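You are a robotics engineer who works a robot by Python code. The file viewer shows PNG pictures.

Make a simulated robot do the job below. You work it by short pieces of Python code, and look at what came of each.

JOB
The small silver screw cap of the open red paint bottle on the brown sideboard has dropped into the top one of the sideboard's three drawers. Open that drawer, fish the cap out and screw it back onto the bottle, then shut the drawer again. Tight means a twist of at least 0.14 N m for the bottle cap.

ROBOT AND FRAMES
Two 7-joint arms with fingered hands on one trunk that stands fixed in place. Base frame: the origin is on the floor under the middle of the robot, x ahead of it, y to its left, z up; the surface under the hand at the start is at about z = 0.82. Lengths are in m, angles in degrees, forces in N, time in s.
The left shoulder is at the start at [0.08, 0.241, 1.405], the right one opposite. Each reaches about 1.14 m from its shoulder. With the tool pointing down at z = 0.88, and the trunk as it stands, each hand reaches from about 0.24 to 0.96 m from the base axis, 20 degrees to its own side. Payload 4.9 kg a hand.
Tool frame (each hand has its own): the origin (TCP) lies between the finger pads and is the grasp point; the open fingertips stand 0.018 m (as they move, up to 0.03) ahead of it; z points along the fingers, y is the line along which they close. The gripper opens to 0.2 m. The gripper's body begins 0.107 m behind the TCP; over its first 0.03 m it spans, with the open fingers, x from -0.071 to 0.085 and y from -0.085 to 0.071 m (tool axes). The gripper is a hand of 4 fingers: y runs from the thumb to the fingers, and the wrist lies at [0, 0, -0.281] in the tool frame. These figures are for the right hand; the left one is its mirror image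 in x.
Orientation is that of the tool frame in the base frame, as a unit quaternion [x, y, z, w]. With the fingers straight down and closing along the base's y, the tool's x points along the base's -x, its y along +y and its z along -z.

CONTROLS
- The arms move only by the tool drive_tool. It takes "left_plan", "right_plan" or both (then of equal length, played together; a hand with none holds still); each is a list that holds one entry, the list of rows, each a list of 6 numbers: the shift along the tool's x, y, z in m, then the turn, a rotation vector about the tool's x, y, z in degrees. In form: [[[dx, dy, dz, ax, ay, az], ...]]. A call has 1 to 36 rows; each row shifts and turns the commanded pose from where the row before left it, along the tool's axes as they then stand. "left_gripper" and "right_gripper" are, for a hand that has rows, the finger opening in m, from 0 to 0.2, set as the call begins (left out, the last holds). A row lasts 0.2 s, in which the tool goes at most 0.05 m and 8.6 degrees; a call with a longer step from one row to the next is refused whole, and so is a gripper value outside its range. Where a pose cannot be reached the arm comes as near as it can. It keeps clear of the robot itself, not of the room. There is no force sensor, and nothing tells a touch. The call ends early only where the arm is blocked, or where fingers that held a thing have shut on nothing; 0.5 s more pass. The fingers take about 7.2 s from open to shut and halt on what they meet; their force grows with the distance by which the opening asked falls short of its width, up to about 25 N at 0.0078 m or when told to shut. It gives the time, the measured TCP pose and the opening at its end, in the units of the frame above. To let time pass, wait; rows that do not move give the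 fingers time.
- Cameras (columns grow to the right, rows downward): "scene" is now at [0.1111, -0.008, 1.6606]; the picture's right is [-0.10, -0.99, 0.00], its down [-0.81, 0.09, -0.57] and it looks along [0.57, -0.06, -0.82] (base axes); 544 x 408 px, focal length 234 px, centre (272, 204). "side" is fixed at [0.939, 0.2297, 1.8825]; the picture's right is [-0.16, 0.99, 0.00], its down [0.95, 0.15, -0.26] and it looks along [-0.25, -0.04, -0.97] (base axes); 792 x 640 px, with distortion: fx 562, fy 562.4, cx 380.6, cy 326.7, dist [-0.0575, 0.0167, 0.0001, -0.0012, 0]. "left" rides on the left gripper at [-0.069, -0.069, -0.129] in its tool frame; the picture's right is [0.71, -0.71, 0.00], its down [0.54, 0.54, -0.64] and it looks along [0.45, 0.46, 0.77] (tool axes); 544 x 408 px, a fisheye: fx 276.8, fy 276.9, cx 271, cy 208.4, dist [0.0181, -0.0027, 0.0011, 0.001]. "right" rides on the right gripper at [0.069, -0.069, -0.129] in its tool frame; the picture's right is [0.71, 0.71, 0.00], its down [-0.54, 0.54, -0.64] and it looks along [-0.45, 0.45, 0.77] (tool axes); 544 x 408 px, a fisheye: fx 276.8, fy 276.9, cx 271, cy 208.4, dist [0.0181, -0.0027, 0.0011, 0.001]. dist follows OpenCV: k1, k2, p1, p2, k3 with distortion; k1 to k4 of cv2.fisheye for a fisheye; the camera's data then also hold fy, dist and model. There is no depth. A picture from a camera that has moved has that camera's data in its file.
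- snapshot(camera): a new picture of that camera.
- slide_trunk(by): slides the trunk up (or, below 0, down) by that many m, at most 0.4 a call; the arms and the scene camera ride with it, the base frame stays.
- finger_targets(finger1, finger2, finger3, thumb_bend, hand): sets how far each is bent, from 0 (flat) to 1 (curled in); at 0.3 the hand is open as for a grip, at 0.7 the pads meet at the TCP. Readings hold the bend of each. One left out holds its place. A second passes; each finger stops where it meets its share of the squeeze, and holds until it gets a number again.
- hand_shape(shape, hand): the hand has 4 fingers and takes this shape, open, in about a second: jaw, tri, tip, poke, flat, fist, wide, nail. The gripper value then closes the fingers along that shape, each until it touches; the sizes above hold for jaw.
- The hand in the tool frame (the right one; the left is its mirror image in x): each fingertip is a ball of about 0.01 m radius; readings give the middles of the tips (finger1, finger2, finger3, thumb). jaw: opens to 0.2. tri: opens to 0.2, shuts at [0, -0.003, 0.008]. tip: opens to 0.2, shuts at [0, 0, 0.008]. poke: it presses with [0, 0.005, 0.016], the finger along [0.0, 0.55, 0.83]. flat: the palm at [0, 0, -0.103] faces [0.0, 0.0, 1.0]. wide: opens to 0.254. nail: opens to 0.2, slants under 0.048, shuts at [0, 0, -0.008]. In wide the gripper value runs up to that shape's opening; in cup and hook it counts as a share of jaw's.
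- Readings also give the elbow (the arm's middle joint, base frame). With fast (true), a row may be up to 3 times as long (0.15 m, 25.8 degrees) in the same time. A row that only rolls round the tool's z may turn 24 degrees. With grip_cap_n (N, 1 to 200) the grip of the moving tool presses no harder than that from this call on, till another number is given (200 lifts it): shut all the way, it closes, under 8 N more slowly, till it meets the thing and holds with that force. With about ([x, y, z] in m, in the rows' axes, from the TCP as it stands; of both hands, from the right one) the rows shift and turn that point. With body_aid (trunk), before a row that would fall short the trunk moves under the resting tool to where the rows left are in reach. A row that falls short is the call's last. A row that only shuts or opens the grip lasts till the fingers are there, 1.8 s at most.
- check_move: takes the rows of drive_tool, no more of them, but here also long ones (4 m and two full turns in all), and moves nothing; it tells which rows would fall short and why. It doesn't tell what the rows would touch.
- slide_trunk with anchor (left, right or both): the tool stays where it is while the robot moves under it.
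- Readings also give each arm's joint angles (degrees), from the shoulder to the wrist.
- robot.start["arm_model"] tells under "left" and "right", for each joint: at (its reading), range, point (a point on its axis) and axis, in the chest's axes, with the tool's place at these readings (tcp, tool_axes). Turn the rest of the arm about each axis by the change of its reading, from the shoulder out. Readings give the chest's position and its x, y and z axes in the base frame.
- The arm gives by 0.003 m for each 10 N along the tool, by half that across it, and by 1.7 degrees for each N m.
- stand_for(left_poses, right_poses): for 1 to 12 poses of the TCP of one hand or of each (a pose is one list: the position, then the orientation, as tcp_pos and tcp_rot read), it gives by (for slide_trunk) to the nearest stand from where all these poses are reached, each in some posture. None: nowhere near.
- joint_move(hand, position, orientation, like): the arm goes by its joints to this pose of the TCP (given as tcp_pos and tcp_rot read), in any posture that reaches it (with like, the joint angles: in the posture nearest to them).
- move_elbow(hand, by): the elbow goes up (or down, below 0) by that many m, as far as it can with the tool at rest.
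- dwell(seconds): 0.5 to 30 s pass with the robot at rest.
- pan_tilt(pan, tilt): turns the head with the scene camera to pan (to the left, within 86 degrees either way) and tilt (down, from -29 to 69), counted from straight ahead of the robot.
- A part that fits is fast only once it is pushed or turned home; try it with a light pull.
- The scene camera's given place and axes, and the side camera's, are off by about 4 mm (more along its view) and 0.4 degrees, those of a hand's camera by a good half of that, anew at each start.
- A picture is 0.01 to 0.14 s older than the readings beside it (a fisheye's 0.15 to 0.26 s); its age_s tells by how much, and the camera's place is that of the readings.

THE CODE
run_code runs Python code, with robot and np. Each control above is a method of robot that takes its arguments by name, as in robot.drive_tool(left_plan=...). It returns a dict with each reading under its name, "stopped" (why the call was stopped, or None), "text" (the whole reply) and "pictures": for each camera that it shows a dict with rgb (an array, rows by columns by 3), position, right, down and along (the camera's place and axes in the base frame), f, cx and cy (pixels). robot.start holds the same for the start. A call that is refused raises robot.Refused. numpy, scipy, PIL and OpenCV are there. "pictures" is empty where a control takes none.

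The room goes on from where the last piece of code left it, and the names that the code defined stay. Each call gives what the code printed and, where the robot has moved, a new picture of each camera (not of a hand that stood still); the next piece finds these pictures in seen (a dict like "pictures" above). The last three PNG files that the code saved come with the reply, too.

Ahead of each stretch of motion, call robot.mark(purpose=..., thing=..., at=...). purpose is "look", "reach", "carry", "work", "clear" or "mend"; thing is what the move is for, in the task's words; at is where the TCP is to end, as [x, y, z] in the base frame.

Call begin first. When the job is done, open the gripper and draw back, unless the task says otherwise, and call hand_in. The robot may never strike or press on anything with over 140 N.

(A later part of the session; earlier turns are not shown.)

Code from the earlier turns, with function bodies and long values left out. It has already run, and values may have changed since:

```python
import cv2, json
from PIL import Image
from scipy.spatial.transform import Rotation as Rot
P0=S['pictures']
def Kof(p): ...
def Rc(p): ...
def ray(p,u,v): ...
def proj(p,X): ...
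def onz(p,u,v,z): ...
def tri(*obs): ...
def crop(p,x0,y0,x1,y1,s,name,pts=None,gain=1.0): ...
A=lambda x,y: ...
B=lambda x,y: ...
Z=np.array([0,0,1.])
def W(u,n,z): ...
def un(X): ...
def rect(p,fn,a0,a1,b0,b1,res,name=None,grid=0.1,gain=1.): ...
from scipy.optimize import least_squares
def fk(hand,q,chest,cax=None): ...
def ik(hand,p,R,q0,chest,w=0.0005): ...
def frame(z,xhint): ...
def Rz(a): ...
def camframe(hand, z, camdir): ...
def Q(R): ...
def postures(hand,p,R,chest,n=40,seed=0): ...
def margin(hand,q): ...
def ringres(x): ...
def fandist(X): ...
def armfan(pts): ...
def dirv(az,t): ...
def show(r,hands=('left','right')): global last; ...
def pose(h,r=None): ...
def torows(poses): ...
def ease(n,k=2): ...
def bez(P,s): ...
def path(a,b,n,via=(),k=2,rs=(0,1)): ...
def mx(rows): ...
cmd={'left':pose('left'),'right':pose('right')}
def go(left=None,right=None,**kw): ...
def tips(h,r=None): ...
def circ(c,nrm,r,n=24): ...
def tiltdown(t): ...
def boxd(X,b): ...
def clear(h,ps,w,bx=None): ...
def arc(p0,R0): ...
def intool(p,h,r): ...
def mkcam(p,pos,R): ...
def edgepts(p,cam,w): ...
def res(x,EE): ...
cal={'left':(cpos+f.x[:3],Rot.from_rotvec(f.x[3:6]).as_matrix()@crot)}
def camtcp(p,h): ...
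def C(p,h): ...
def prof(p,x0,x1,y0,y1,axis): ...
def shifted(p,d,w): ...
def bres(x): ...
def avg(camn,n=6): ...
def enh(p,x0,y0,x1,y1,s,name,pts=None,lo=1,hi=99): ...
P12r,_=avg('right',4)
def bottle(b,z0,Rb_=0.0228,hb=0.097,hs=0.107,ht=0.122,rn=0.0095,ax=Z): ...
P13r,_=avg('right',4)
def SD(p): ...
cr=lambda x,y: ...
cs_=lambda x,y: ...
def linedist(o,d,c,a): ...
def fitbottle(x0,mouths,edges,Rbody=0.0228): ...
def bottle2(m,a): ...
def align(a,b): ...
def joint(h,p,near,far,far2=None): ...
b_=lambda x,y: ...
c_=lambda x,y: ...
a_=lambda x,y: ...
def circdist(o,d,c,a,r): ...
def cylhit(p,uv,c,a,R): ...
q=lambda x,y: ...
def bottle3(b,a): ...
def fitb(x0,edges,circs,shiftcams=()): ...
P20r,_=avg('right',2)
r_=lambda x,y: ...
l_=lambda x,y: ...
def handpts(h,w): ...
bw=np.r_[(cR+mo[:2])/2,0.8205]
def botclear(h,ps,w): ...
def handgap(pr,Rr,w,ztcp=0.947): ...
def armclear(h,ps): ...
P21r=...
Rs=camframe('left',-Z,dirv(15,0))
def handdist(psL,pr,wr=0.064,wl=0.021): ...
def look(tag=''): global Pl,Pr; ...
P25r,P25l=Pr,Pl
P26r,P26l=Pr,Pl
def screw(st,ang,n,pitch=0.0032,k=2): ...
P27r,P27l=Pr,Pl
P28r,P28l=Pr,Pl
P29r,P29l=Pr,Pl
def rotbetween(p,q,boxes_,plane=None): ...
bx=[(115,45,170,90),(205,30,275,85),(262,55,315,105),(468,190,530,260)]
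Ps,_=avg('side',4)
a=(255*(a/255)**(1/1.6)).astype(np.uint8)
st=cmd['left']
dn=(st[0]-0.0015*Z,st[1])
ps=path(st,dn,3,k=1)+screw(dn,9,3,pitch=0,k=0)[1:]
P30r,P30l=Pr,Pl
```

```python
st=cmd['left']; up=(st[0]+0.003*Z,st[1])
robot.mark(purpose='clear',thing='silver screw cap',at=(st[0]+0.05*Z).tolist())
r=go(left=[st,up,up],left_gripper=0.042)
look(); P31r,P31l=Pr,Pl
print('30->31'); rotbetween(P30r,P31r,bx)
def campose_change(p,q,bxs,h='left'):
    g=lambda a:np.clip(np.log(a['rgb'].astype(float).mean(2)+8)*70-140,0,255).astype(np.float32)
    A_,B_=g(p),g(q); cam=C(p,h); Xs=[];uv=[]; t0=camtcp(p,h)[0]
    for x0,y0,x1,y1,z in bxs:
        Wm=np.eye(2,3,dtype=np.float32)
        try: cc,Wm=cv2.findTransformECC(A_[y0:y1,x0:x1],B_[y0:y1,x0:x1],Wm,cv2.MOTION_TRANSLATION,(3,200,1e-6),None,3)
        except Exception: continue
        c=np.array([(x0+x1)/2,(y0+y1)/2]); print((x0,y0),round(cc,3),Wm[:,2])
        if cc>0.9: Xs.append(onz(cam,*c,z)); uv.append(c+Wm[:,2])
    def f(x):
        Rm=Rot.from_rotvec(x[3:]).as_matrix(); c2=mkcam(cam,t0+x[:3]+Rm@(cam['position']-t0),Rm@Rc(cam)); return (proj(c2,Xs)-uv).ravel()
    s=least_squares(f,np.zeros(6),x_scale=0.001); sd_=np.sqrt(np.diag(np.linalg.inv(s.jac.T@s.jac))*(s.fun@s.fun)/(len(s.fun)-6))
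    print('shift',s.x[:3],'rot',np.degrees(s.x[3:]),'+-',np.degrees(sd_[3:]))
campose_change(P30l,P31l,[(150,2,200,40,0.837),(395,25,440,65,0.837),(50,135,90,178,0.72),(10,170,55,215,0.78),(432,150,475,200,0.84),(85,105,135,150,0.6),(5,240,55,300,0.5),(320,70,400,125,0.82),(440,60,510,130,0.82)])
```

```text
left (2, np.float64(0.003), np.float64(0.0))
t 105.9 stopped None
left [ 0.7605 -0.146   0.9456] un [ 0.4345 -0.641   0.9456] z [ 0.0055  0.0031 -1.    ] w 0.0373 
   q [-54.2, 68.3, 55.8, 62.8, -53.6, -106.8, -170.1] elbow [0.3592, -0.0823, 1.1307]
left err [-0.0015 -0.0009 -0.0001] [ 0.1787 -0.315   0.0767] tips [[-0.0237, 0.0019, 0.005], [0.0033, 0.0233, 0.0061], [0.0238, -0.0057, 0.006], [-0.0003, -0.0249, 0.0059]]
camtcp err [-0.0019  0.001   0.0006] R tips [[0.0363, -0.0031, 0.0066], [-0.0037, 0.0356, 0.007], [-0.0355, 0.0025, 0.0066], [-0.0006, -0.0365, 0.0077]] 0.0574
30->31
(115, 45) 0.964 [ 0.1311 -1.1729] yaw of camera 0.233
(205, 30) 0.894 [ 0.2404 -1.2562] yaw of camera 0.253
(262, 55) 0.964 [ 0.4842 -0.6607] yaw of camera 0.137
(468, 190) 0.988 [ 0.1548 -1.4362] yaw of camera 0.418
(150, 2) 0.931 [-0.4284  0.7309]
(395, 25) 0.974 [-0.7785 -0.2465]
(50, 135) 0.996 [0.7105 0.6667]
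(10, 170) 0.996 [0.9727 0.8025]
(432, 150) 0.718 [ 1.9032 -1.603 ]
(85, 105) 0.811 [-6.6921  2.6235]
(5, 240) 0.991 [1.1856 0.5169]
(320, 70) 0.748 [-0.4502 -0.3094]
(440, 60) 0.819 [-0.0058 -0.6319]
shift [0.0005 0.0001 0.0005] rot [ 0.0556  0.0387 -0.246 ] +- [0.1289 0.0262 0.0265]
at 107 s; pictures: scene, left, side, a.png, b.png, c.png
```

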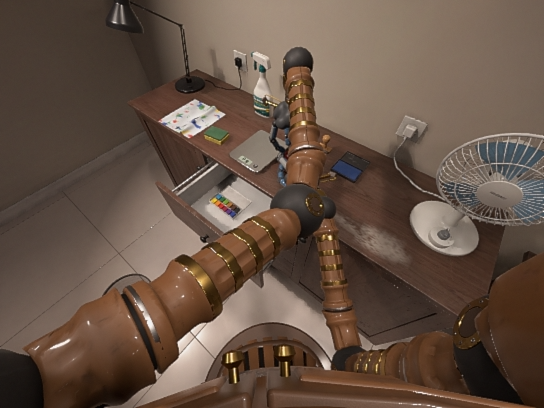

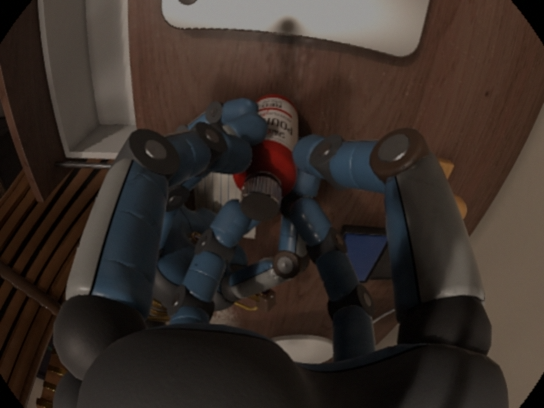

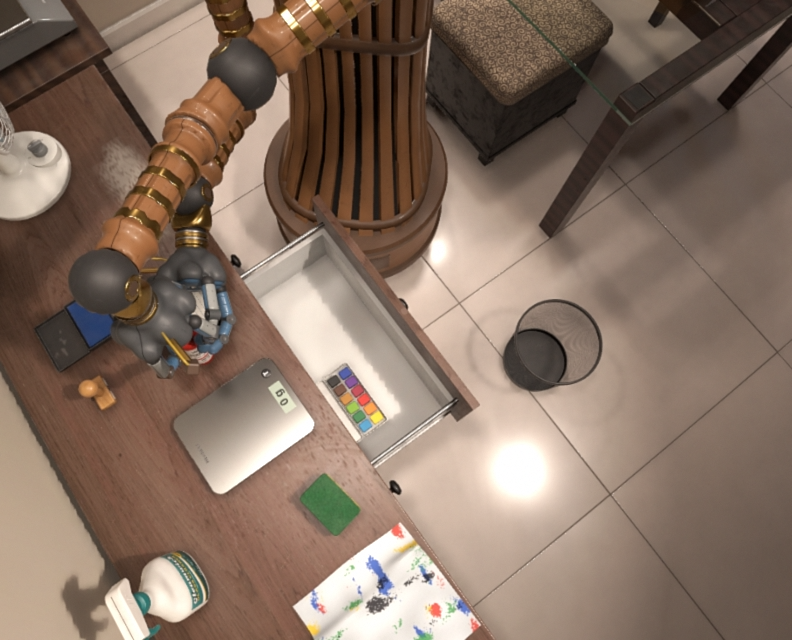

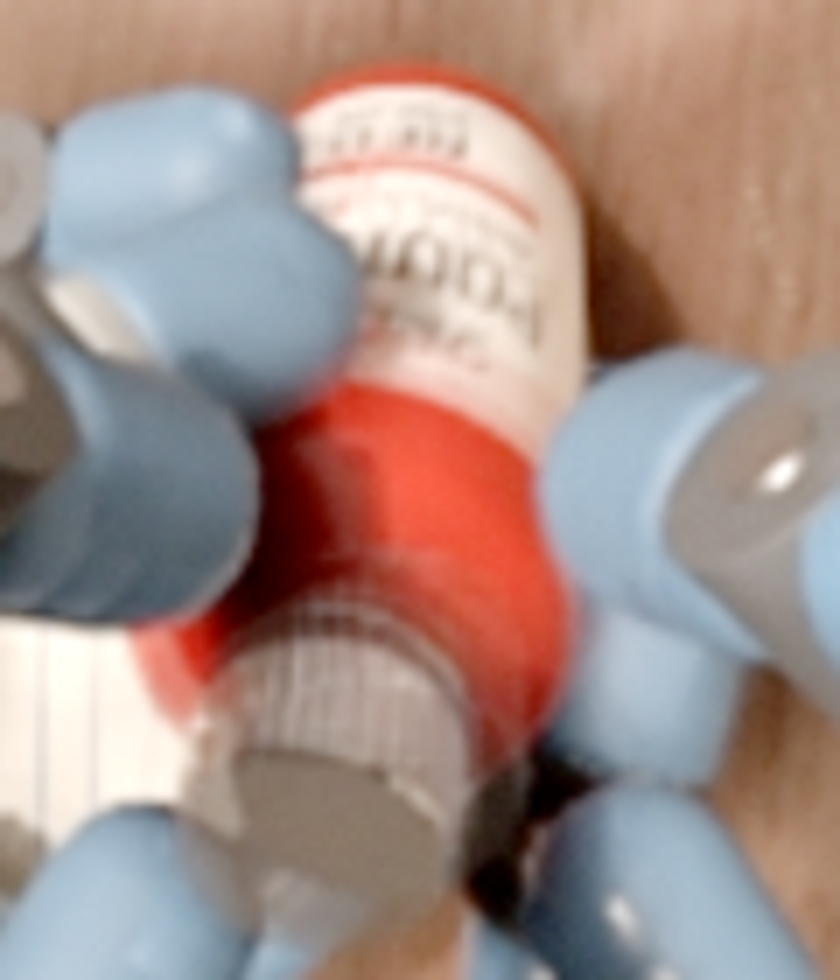

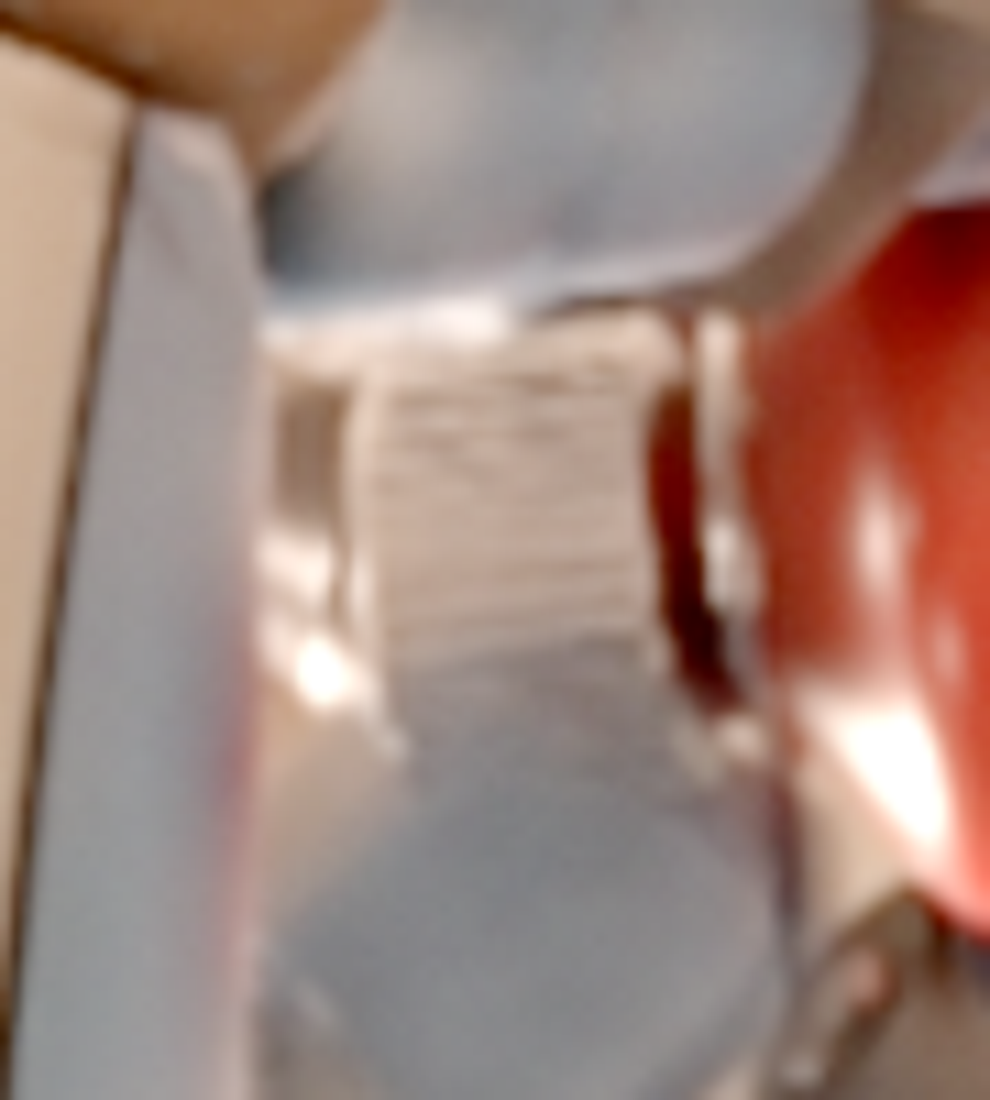

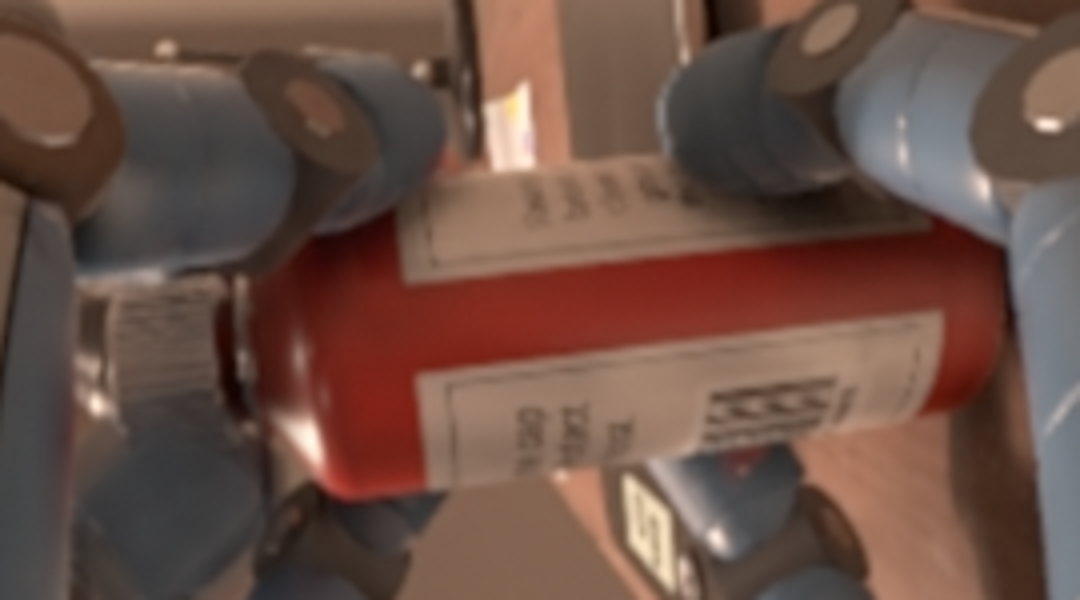

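```python
look(); P32r,P32l=Pr,Pl
print('30->32'); rotbetween(P30r,P32r,bx)
campose_change(P30l,P32l,[(150,2,200,40,0.837),(395,25,440,65,0.837),(50,135,90,178,0.72),(10,170,55,215,0.78),(440,155,475,200,0.84),(5,240,55,300,0.5),(320,70,400,120,0.82),(440,60,510,130,0.82),(60,90,120,135,0.6)])
X=bottle3(bw,Z)
crop(P32r,130,110,400,260,4,'c.png',gain=1.3,pts=proj(P32r,X))
```

```text
camtcp err [-0.002   0.001   0.0009] R tips [[0.0363, -0.0031, 0.0066], [-0.0037, 0.0356, 0.007], [-0.0355, 0.0025, 0.0066], [-0.0006, -0.0365, 0.0077]] 0.0574
30->32
(115, 45) 0.912 [ 0.2845 -1.1902] yaw of camera 0.231
(205, 30) 0.815 [ 0.3043 -1.3184] yaw of camera 0.265
(262, 55) 0.996 [ 0.4162 -1.1618] yaw of camera 0.243
(468, 190) 0.997 [ 0.0343 -2.5639] yaw of camera 0.765
(150, 2) 0.971 [-0.2556  0.9091]
(395, 25) 0.998 [-0.9114 -0.0956]
(50, 135) 0.997 [0.7235 0.4869]
(10, 170) 0.997 [0.944  0.5502]
(440, 155) 0.857 [ 0.7221 -1.1709]
(5, 240) 0.984 [1.0758 0.3435]
(320, 70) 0.838 [-0.1104 -0.6882]
(440, 60) 0.333 [ 10.9195 -12.2114]
(60, 90) 0.825 [0.4336 0.3553]
shift [0.0006 0.0002 0.0008] rot [ 0.0134  0.0505 -0.2081] +- [0.0638 0.013  0.0131]
at 107 s; pictures: a.png, b.png, c.png
```

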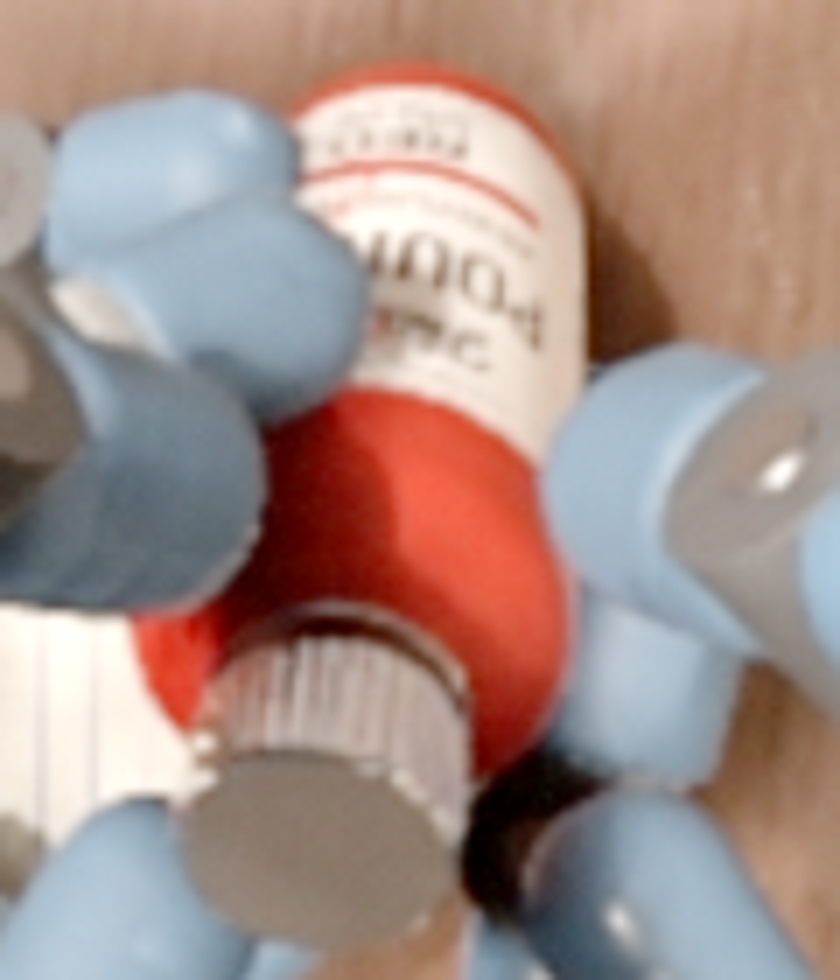

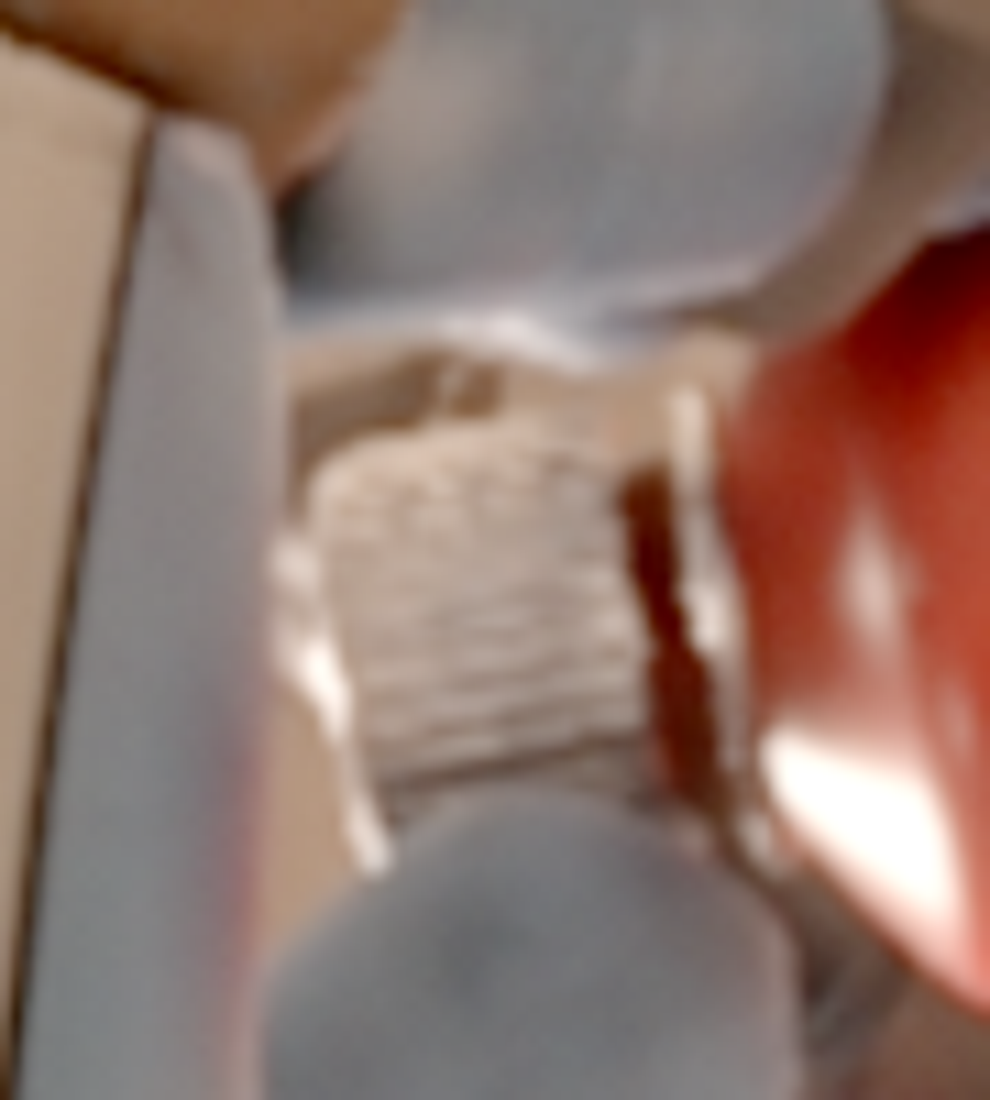

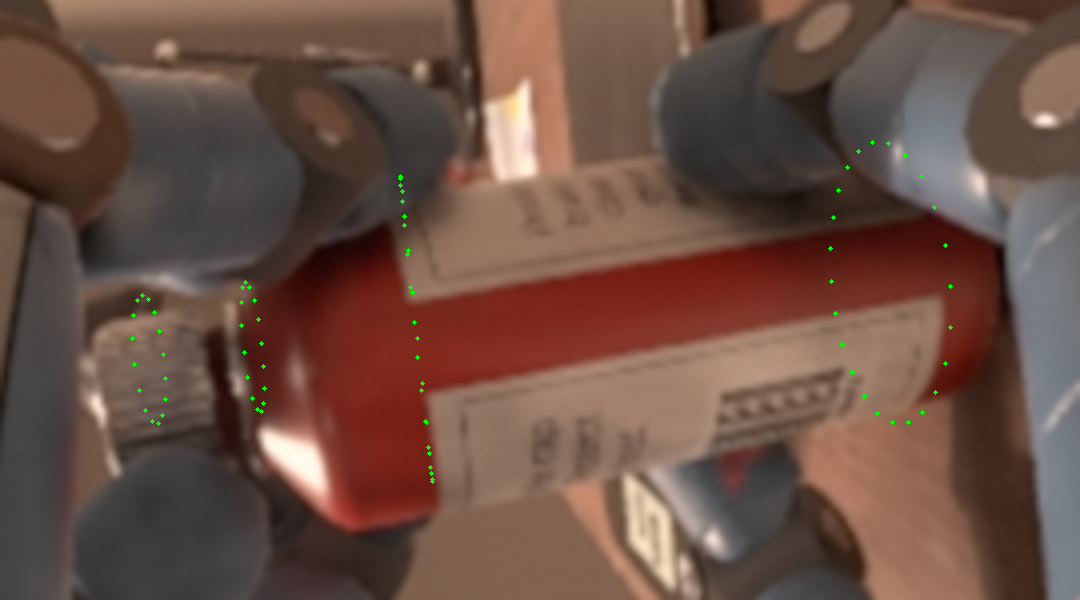

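```python
st=cmd['left']; hi=(st[0]+0.017*Z,st[1])
ps=path(st,hi,3,k=1)+[(hi[0],hi[1]@Rz(-100*s)) for s in ease(6,1)[1:]]
print(handdist(ps,cmd['right'],0.066,0.042))
robot.mark(purpose='work',thing='silver screw cap',at=hi[0].tolist())
r=go(left=ps,right=[cmd['right']]*len(ps),right_gripper=0.069)
look(); P33r,P33l=Pr,Pl
t,R=camtcp(P33l,'left')
enh(P33l,215,85,335,225,7,'a.png',pts=proj(C(P33l,'left'),circ(np.r_[t[:2],0.948],Z,0.012)))
crop(P33r,130,110,400,260,4,'c.png',gain=1.3,pts=proj(P33r,bottle3(bw,Z)))
```

```text
[-0.0031, -0.0001, 0.0069, 0.0106, 0.0088, 0.0079, 0.0092, 0.0091, 0.0101, 0.0083]
left (9, np.float64(0.0085), np.float64(20.0))
right (9, np.float64(0.0), np.float64(0.0))
t 109.4 stopped None
left [ 0.7602 -0.1445  0.9623] un [ 0.4354 -0.6397  0.9623] z [ 0.0074  0.0051 -1.    ] w 0.0419 
   q [-57.3, 74.5, 66.6, 63.3, -65.2, -102.3, -74.0] elbow [0.3479, -0.1039, 1.1698]
right [ 0.759  -0.1447  0.8827] un [ 0.4344 -0.639   0.8827] z [ 0.9646  0.2018 -0.1699] w 0.0697 
   q [42.9, -6.5, -44.9, 115.2, 17.2, -32.2, -156.3] elbow [0.0835, -0.2035, 0.828]
left err [-0.0018  0.0006 -0.0004] [ 0.2908 -0.4221 -0.0154] tips [[-0.0324, 0.0005, 0.0088], [-0.0004, 0.0309, 0.0082], [0.0302, 0.0011, 0.008], [-0.0004, -0.0297, 0.008]]
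right err [-0.0013  0.0009  0.0005] [-0.1479 -0.2515 -0.1476] tips [[0.042, -0.0035, 0.0069], [-0.0032, 0.0403, 0.0068], [-0.0385, 0.0007, 0.0073], [-0.0005, -0.0411, 0.0065]]
camtcp err [-0.0014  0.001  -0.0012] R tips [[0.042, -0.0035, 0.0069], [-0.0032, 0.0403, 0.0068], [-0.0385, 0.0007, 0.0073], [-0.0005, -0.0411, 0.0065]] 0.0697
at 110 s; pictures: scene, right, left, side, b.png, a.png, c.png
```

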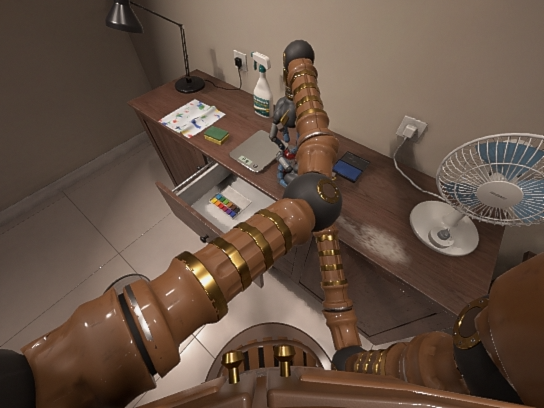

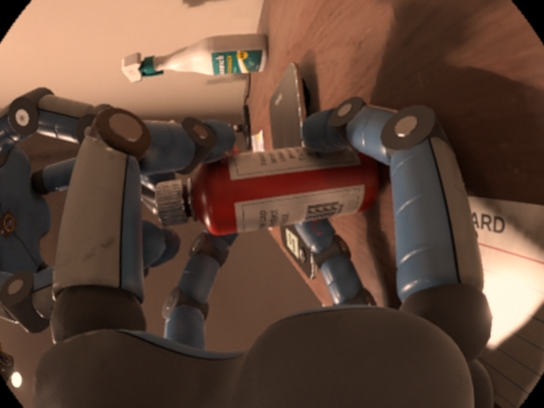

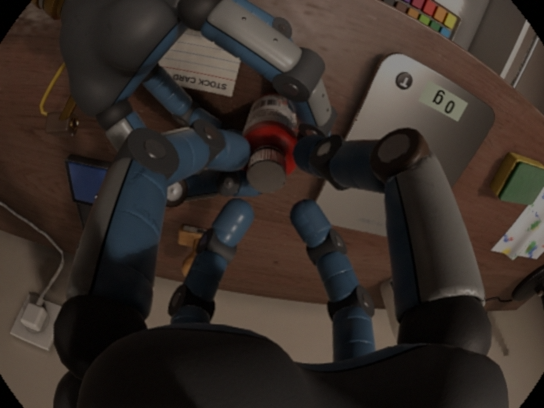

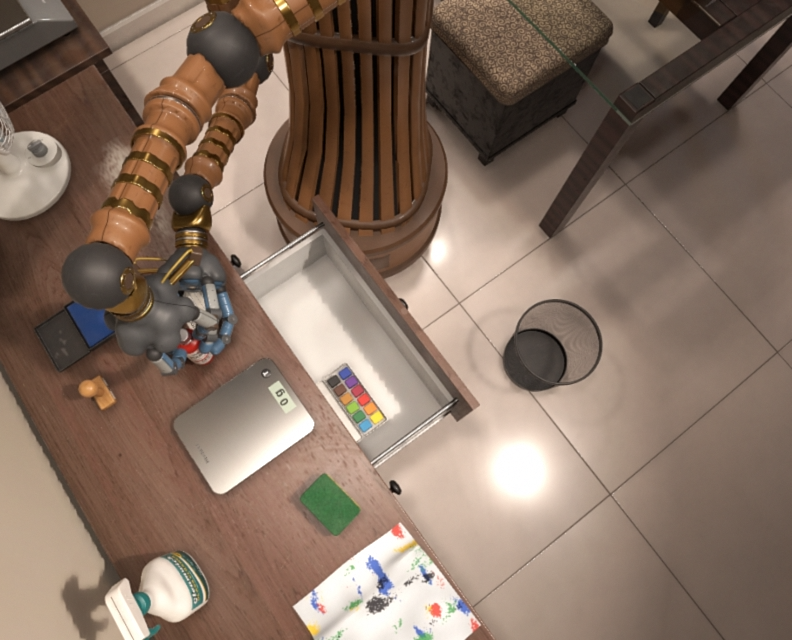

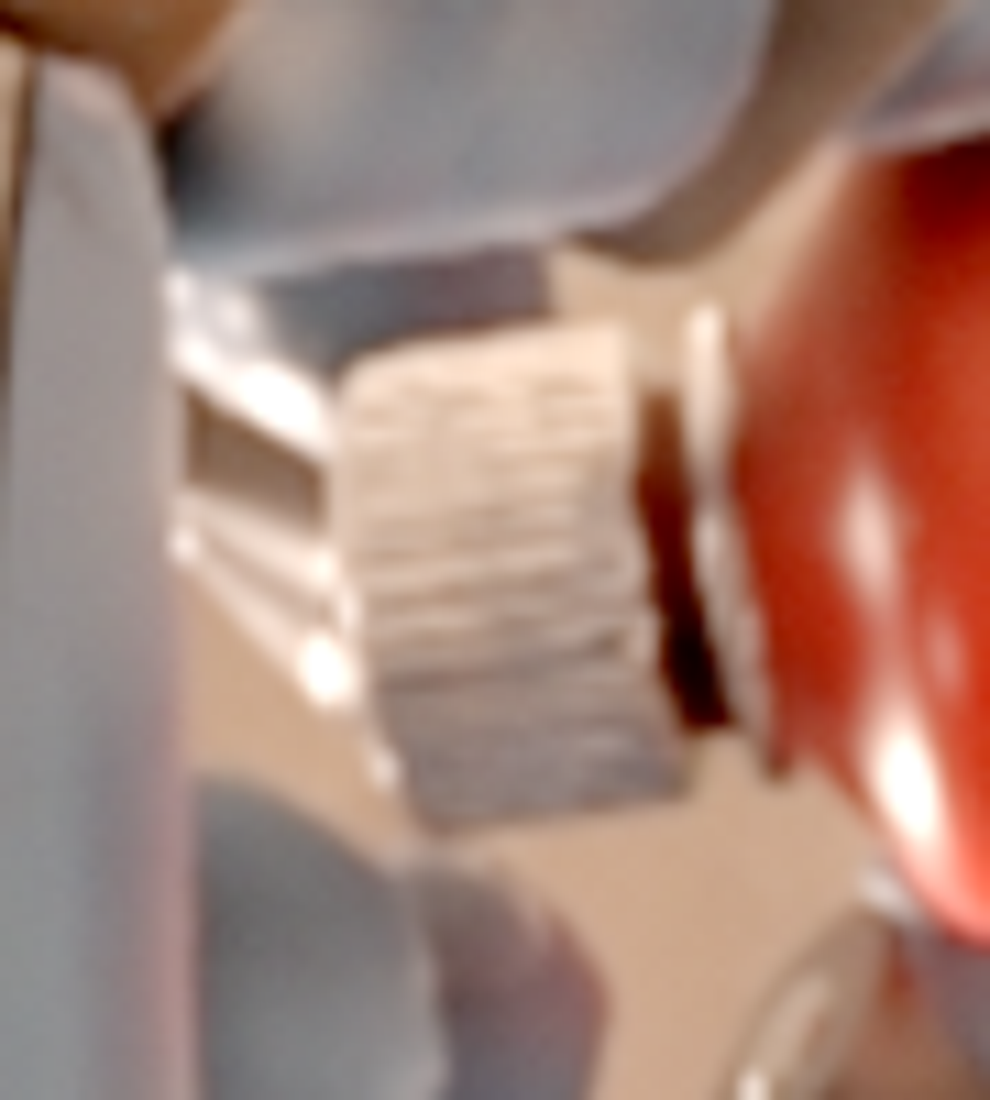

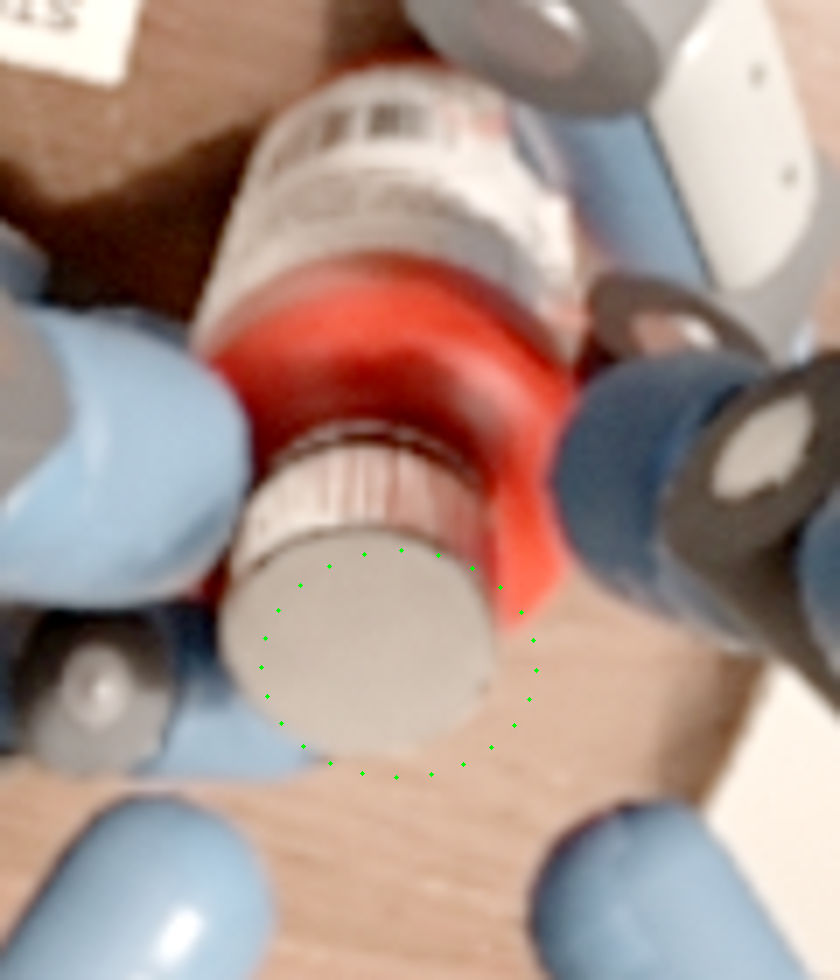

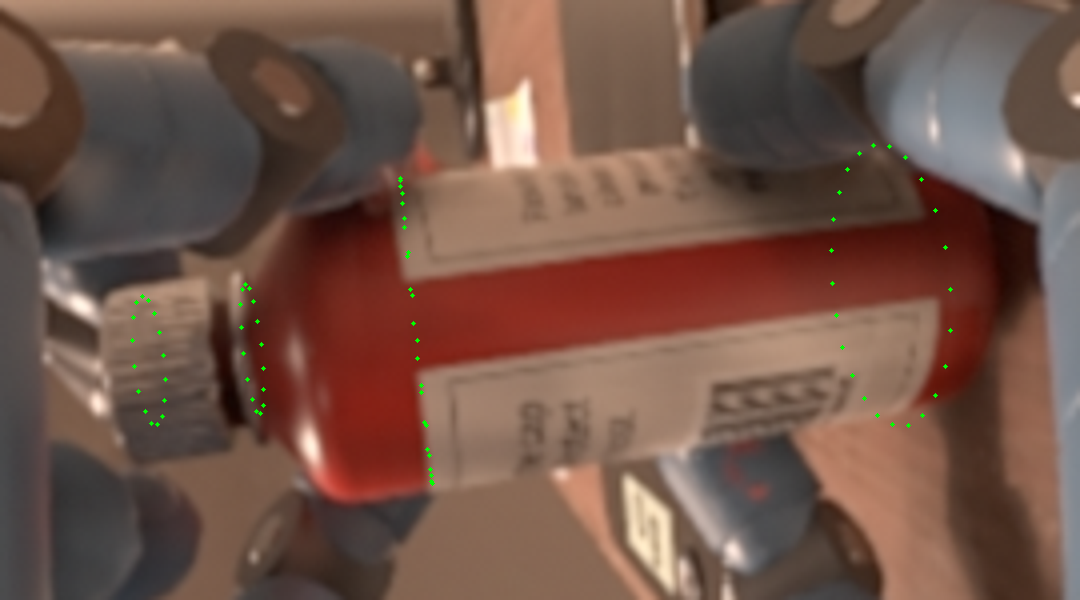

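```python
st=cmd['left']; g2=(np.r_[st[0][:2]+[-0.003,-0.0018],0.9495],st[1]@Rz(-30))
ps=path(st,g2,5,k=1); print(mx(torows(ps)),handdist(ps,cmd['right'],0.066,0.035))
r=go(left=ps,left_gripper=0.035)
r=go(left=[g2]*4,left_gripper=0.0,grip_cap_n=200)
look(); P34r,P34l=Pr,Pl
enh(P34l,215,85,335,225,7,'a.png',pts=proj(mkcam(P34l,*cal['left']),circ(np.array([0,0,0.001]),Z,0.012)))
crop(P34r,130,110,400,260,4,'c.png',gain=1.3,pts=proj(P34r,bottle3(bw,Z)))
```

```text
(5, np.float64(0.0034), np.float64(7.5)) [0.0102, 0.0086, 0.0063, 0.0049, 0.0047, 0.0049]
left (5, np.float64(0.0034), np.float64(7.5))
t 111.5 stopped None
left [ 0.7574 -0.147   0.9479] un [ 0.4316 -0.6395  0.9479] z [ 0.0081  0.0013 -1.    ] w 0.0351 
   q [-58.4, 74.9, 69.7, 63.6, -67.2, -99.9, -44.2] elbow [0.3435, -0.1116, 1.1708]
left err [-0.0016 -0.0001 -0.0016] [ 0.0736 -0.4667  0.1564] tips [[-0.0281, -0.0004, 0.0076], [-0.0004, 0.0276, 0.0083], [0.0278, -0.0002, 0.0077], [0.0002, -0.028, 0.0074]]
left (3, np.float64(0.0), np.float64(0.0))
t 114.0 stopped None
left [ 0.7572 -0.1476  0.9482] un [ 0.4311 -0.6398  0.9482] z [ 0.0081  0.0013 -1.    ] w 0.0187 
   q [-58.5, 74.9, 69.7, 63.7, -67.2, -100.0, -44.3] elbow [0.3435, -0.1116, 1.1708]
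left err [-0.0018 -0.0007 -0.0013] [ 0.0736 -0.4669  0.051 ] tips [[-0.018, 0.0004, 0.0073], [0.0001, 0.019, 0.0082], [0.0197, 0.0008, 0.008], [0.0004, -0.0182, 0.0076]]
camtcp err [-0.003  -0.0008 -0.0014] R tips [[0.042, -0.0035, 0.0069], [-0.0032, 0.0403, 0.0068], [-0.0385, 0.0007, 0.0073], [-0.0008, -0.0401, 0.0064]] 0.0675
at 115 s; pictures: scene, left, side, b.png, a.png, c.png
```

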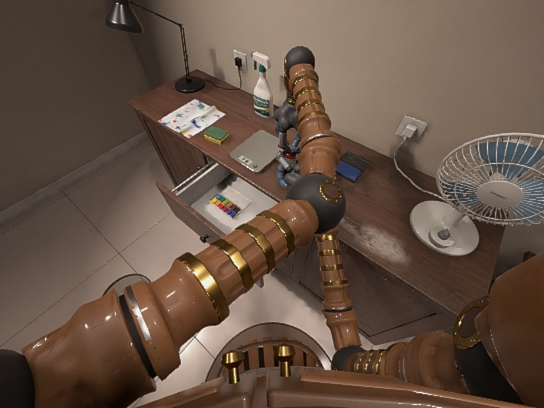

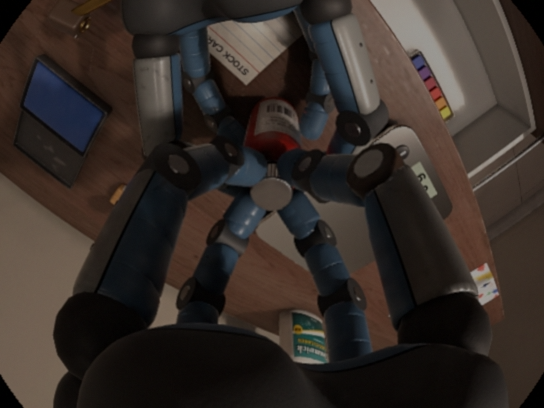

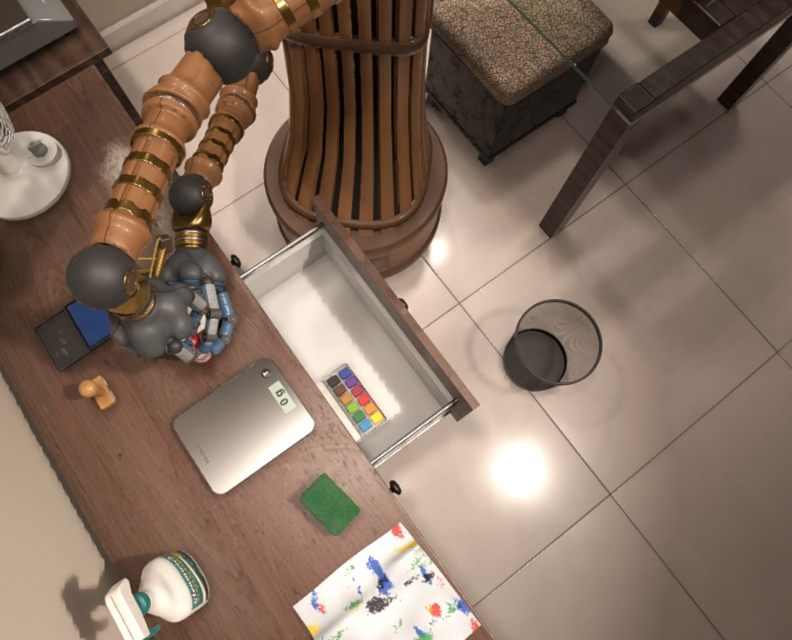

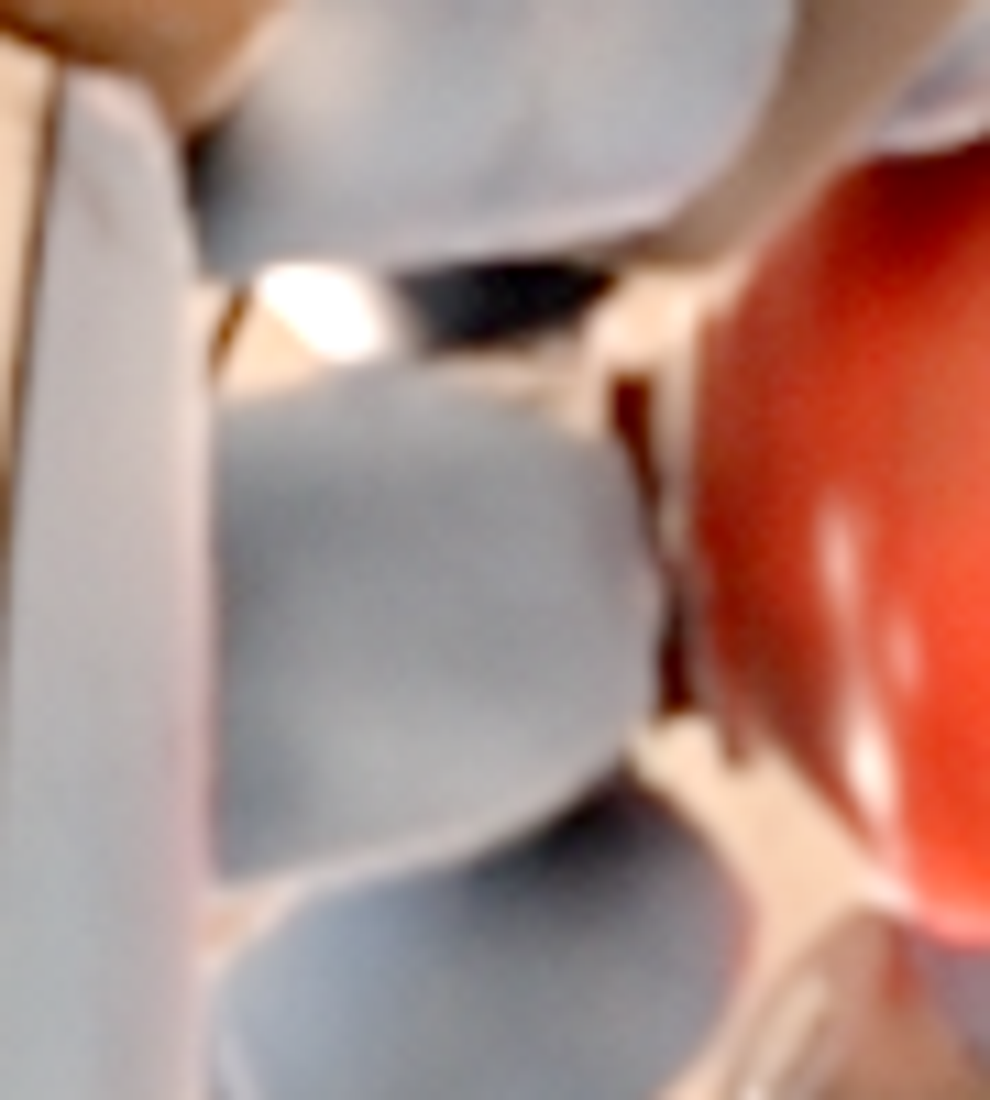

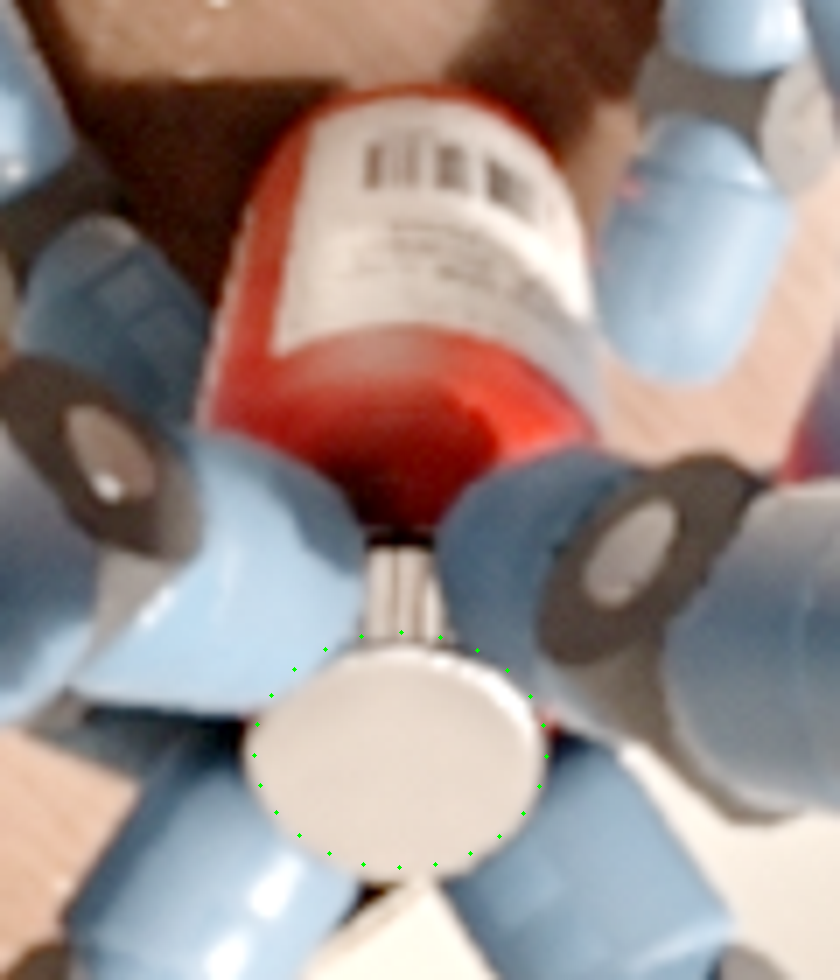

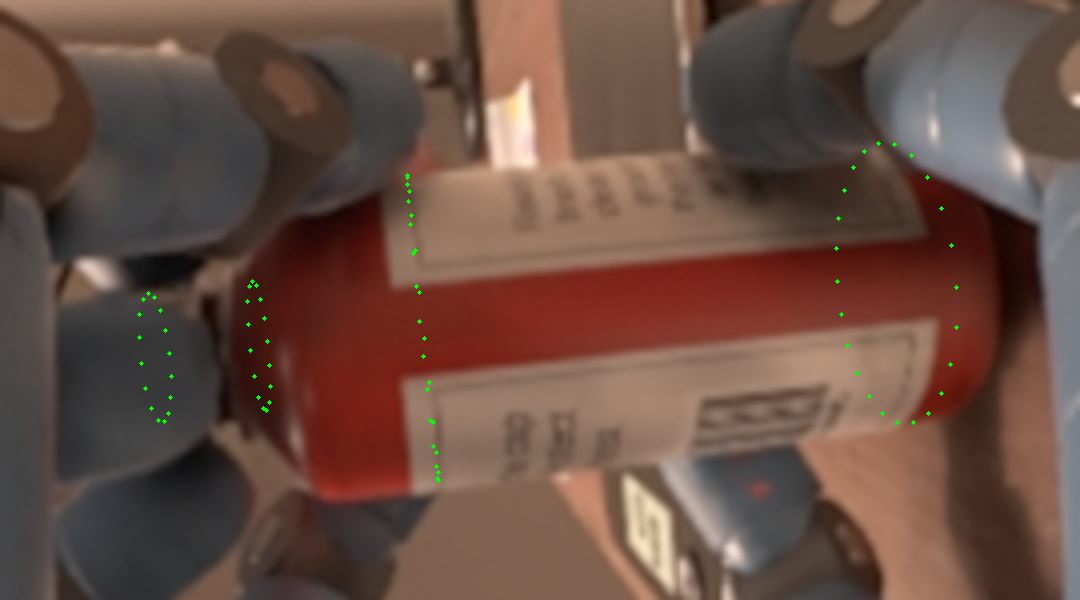

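```python
ax_t=np.array([0.0004,0.0005,0.007])
st=cmd['left']; dn=(st[0]+0.0045*dirv(25,0)-0.004*Z,st[1])
ps=path(st,dn,3,k=1)+[dn]*2+screw(dn,45,8,pitch=0.001,k=1)[1:]
r=go(left=ps,right=[cmd['right']]*len(ps),right_gripper=0.050)
r=robot.dwell(seconds=0.5); show(r); print(r['left_fingertips'])
look(); P35r,P35l=Pr,Pl
print('34->35'); rotbetween(P34r,P35r,bx)
print(Rot.from_matrix(camtcp(P35l,'left')[1]@cmd['left'][1].T).as_rotvec(degrees=True))
```

```text
left (13, np.float64(0.003), np.float64(6.43))
right (13, np.float64(0.0), np.float64(0.0))
t 117.8 stopped None
left [ 0.7604 -0.1449  0.9457] un [ 0.4352 -0.6401  0.9457] z [ 0.002  0.    -1.   ] w 0.018 
   q [-56.8, 73.2, 66.3, 62.5, -63.5, -101.7, -87.7] elbow [0.35, -0.1023, 1.1608]
right [ 0.7601 -0.146   0.8825] un [ 0.4342 -0.6407  0.8825] z [ 0.9659  0.1928 -0.1727] w 0.0606 
   q [43.1, -6.4, -45.4, 115.2, 15.5, -32.3, -154.9] elbow [0.0857, -0.2062, 0.8274]
left err [-0.0029 -0.0003  0.0003] [ 0.001  -0.1146  0.4896] tips [[-0.0208, 0.005, 0.0081], [0.0055, 0.0185, 0.0076], [0.0146, -0.0015, 0.0058], [-0.0003, -0.0175, 0.0078]]
right err [-0.0002 -0.0004  0.0003] [-0.4276 -0.1443 -0.6327] tips [[0.0354, -0.0027, 0.0055], [-0.0042, 0.035, 0.006], [-0.0339, 0.0028, 0.0079], [0.0, -0.0359, 0.0062]]
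t 118.3 stopped None
left [ 0.7619 -0.1444  0.9454] un [ 0.4366 -0.6409  0.9454] z [ 0.004  0.002 -1.   ] w 0.016 
   q [-56.8, 73.1, 66.2, 62.5, -63.5, -101.6, -88.1] elbow [0.349, -0.1, 1.1625]
right [ 0.7596 -0.1455  0.8822] un [ 0.4342 -0.64    0.8822] z [ 0.9646  0.2018 -0.1699] w 0.0516 
   q [42.9, -6.5, -45.0, 115.2, 16.8, -32.3, -156.0] elbow [0.084, -0.2035, 0.8276]
[[-0.0062, -0.0178, -0.0014], [-0.0152, -0.0025, -0.0062], [-0.0004, 0.0151, -0.0049], [-0.0006, 0.001, -0.0032]]
camtcp err [-0.0011  0.0004 -0.0007] R tips [[0.0169, 0.0044, -0.0017], [0.0031, 0.0152, -0.0022], [-0.0094, -0.0054, -0.005], [0.0002, -0.0228, 0.0011]] 0.0516
34->35
(115, 45) 0.783 [0.3692 0.3276] yaw of camera -0.08
(205, 30) 0.78 [0.2205 0.3632] yaw of camera -0.077
(262, 55) 0.998 [0.5629 0.6573] yaw of camera -0.14
(468, 190) 0.776 [ 0.9789 -0.0703] yaw of camera -0.056
[ 0.1879 -0.3501  0.0743]
at 119 s; pictures: scene, right, left, side, a.png, b.png, c.png
```

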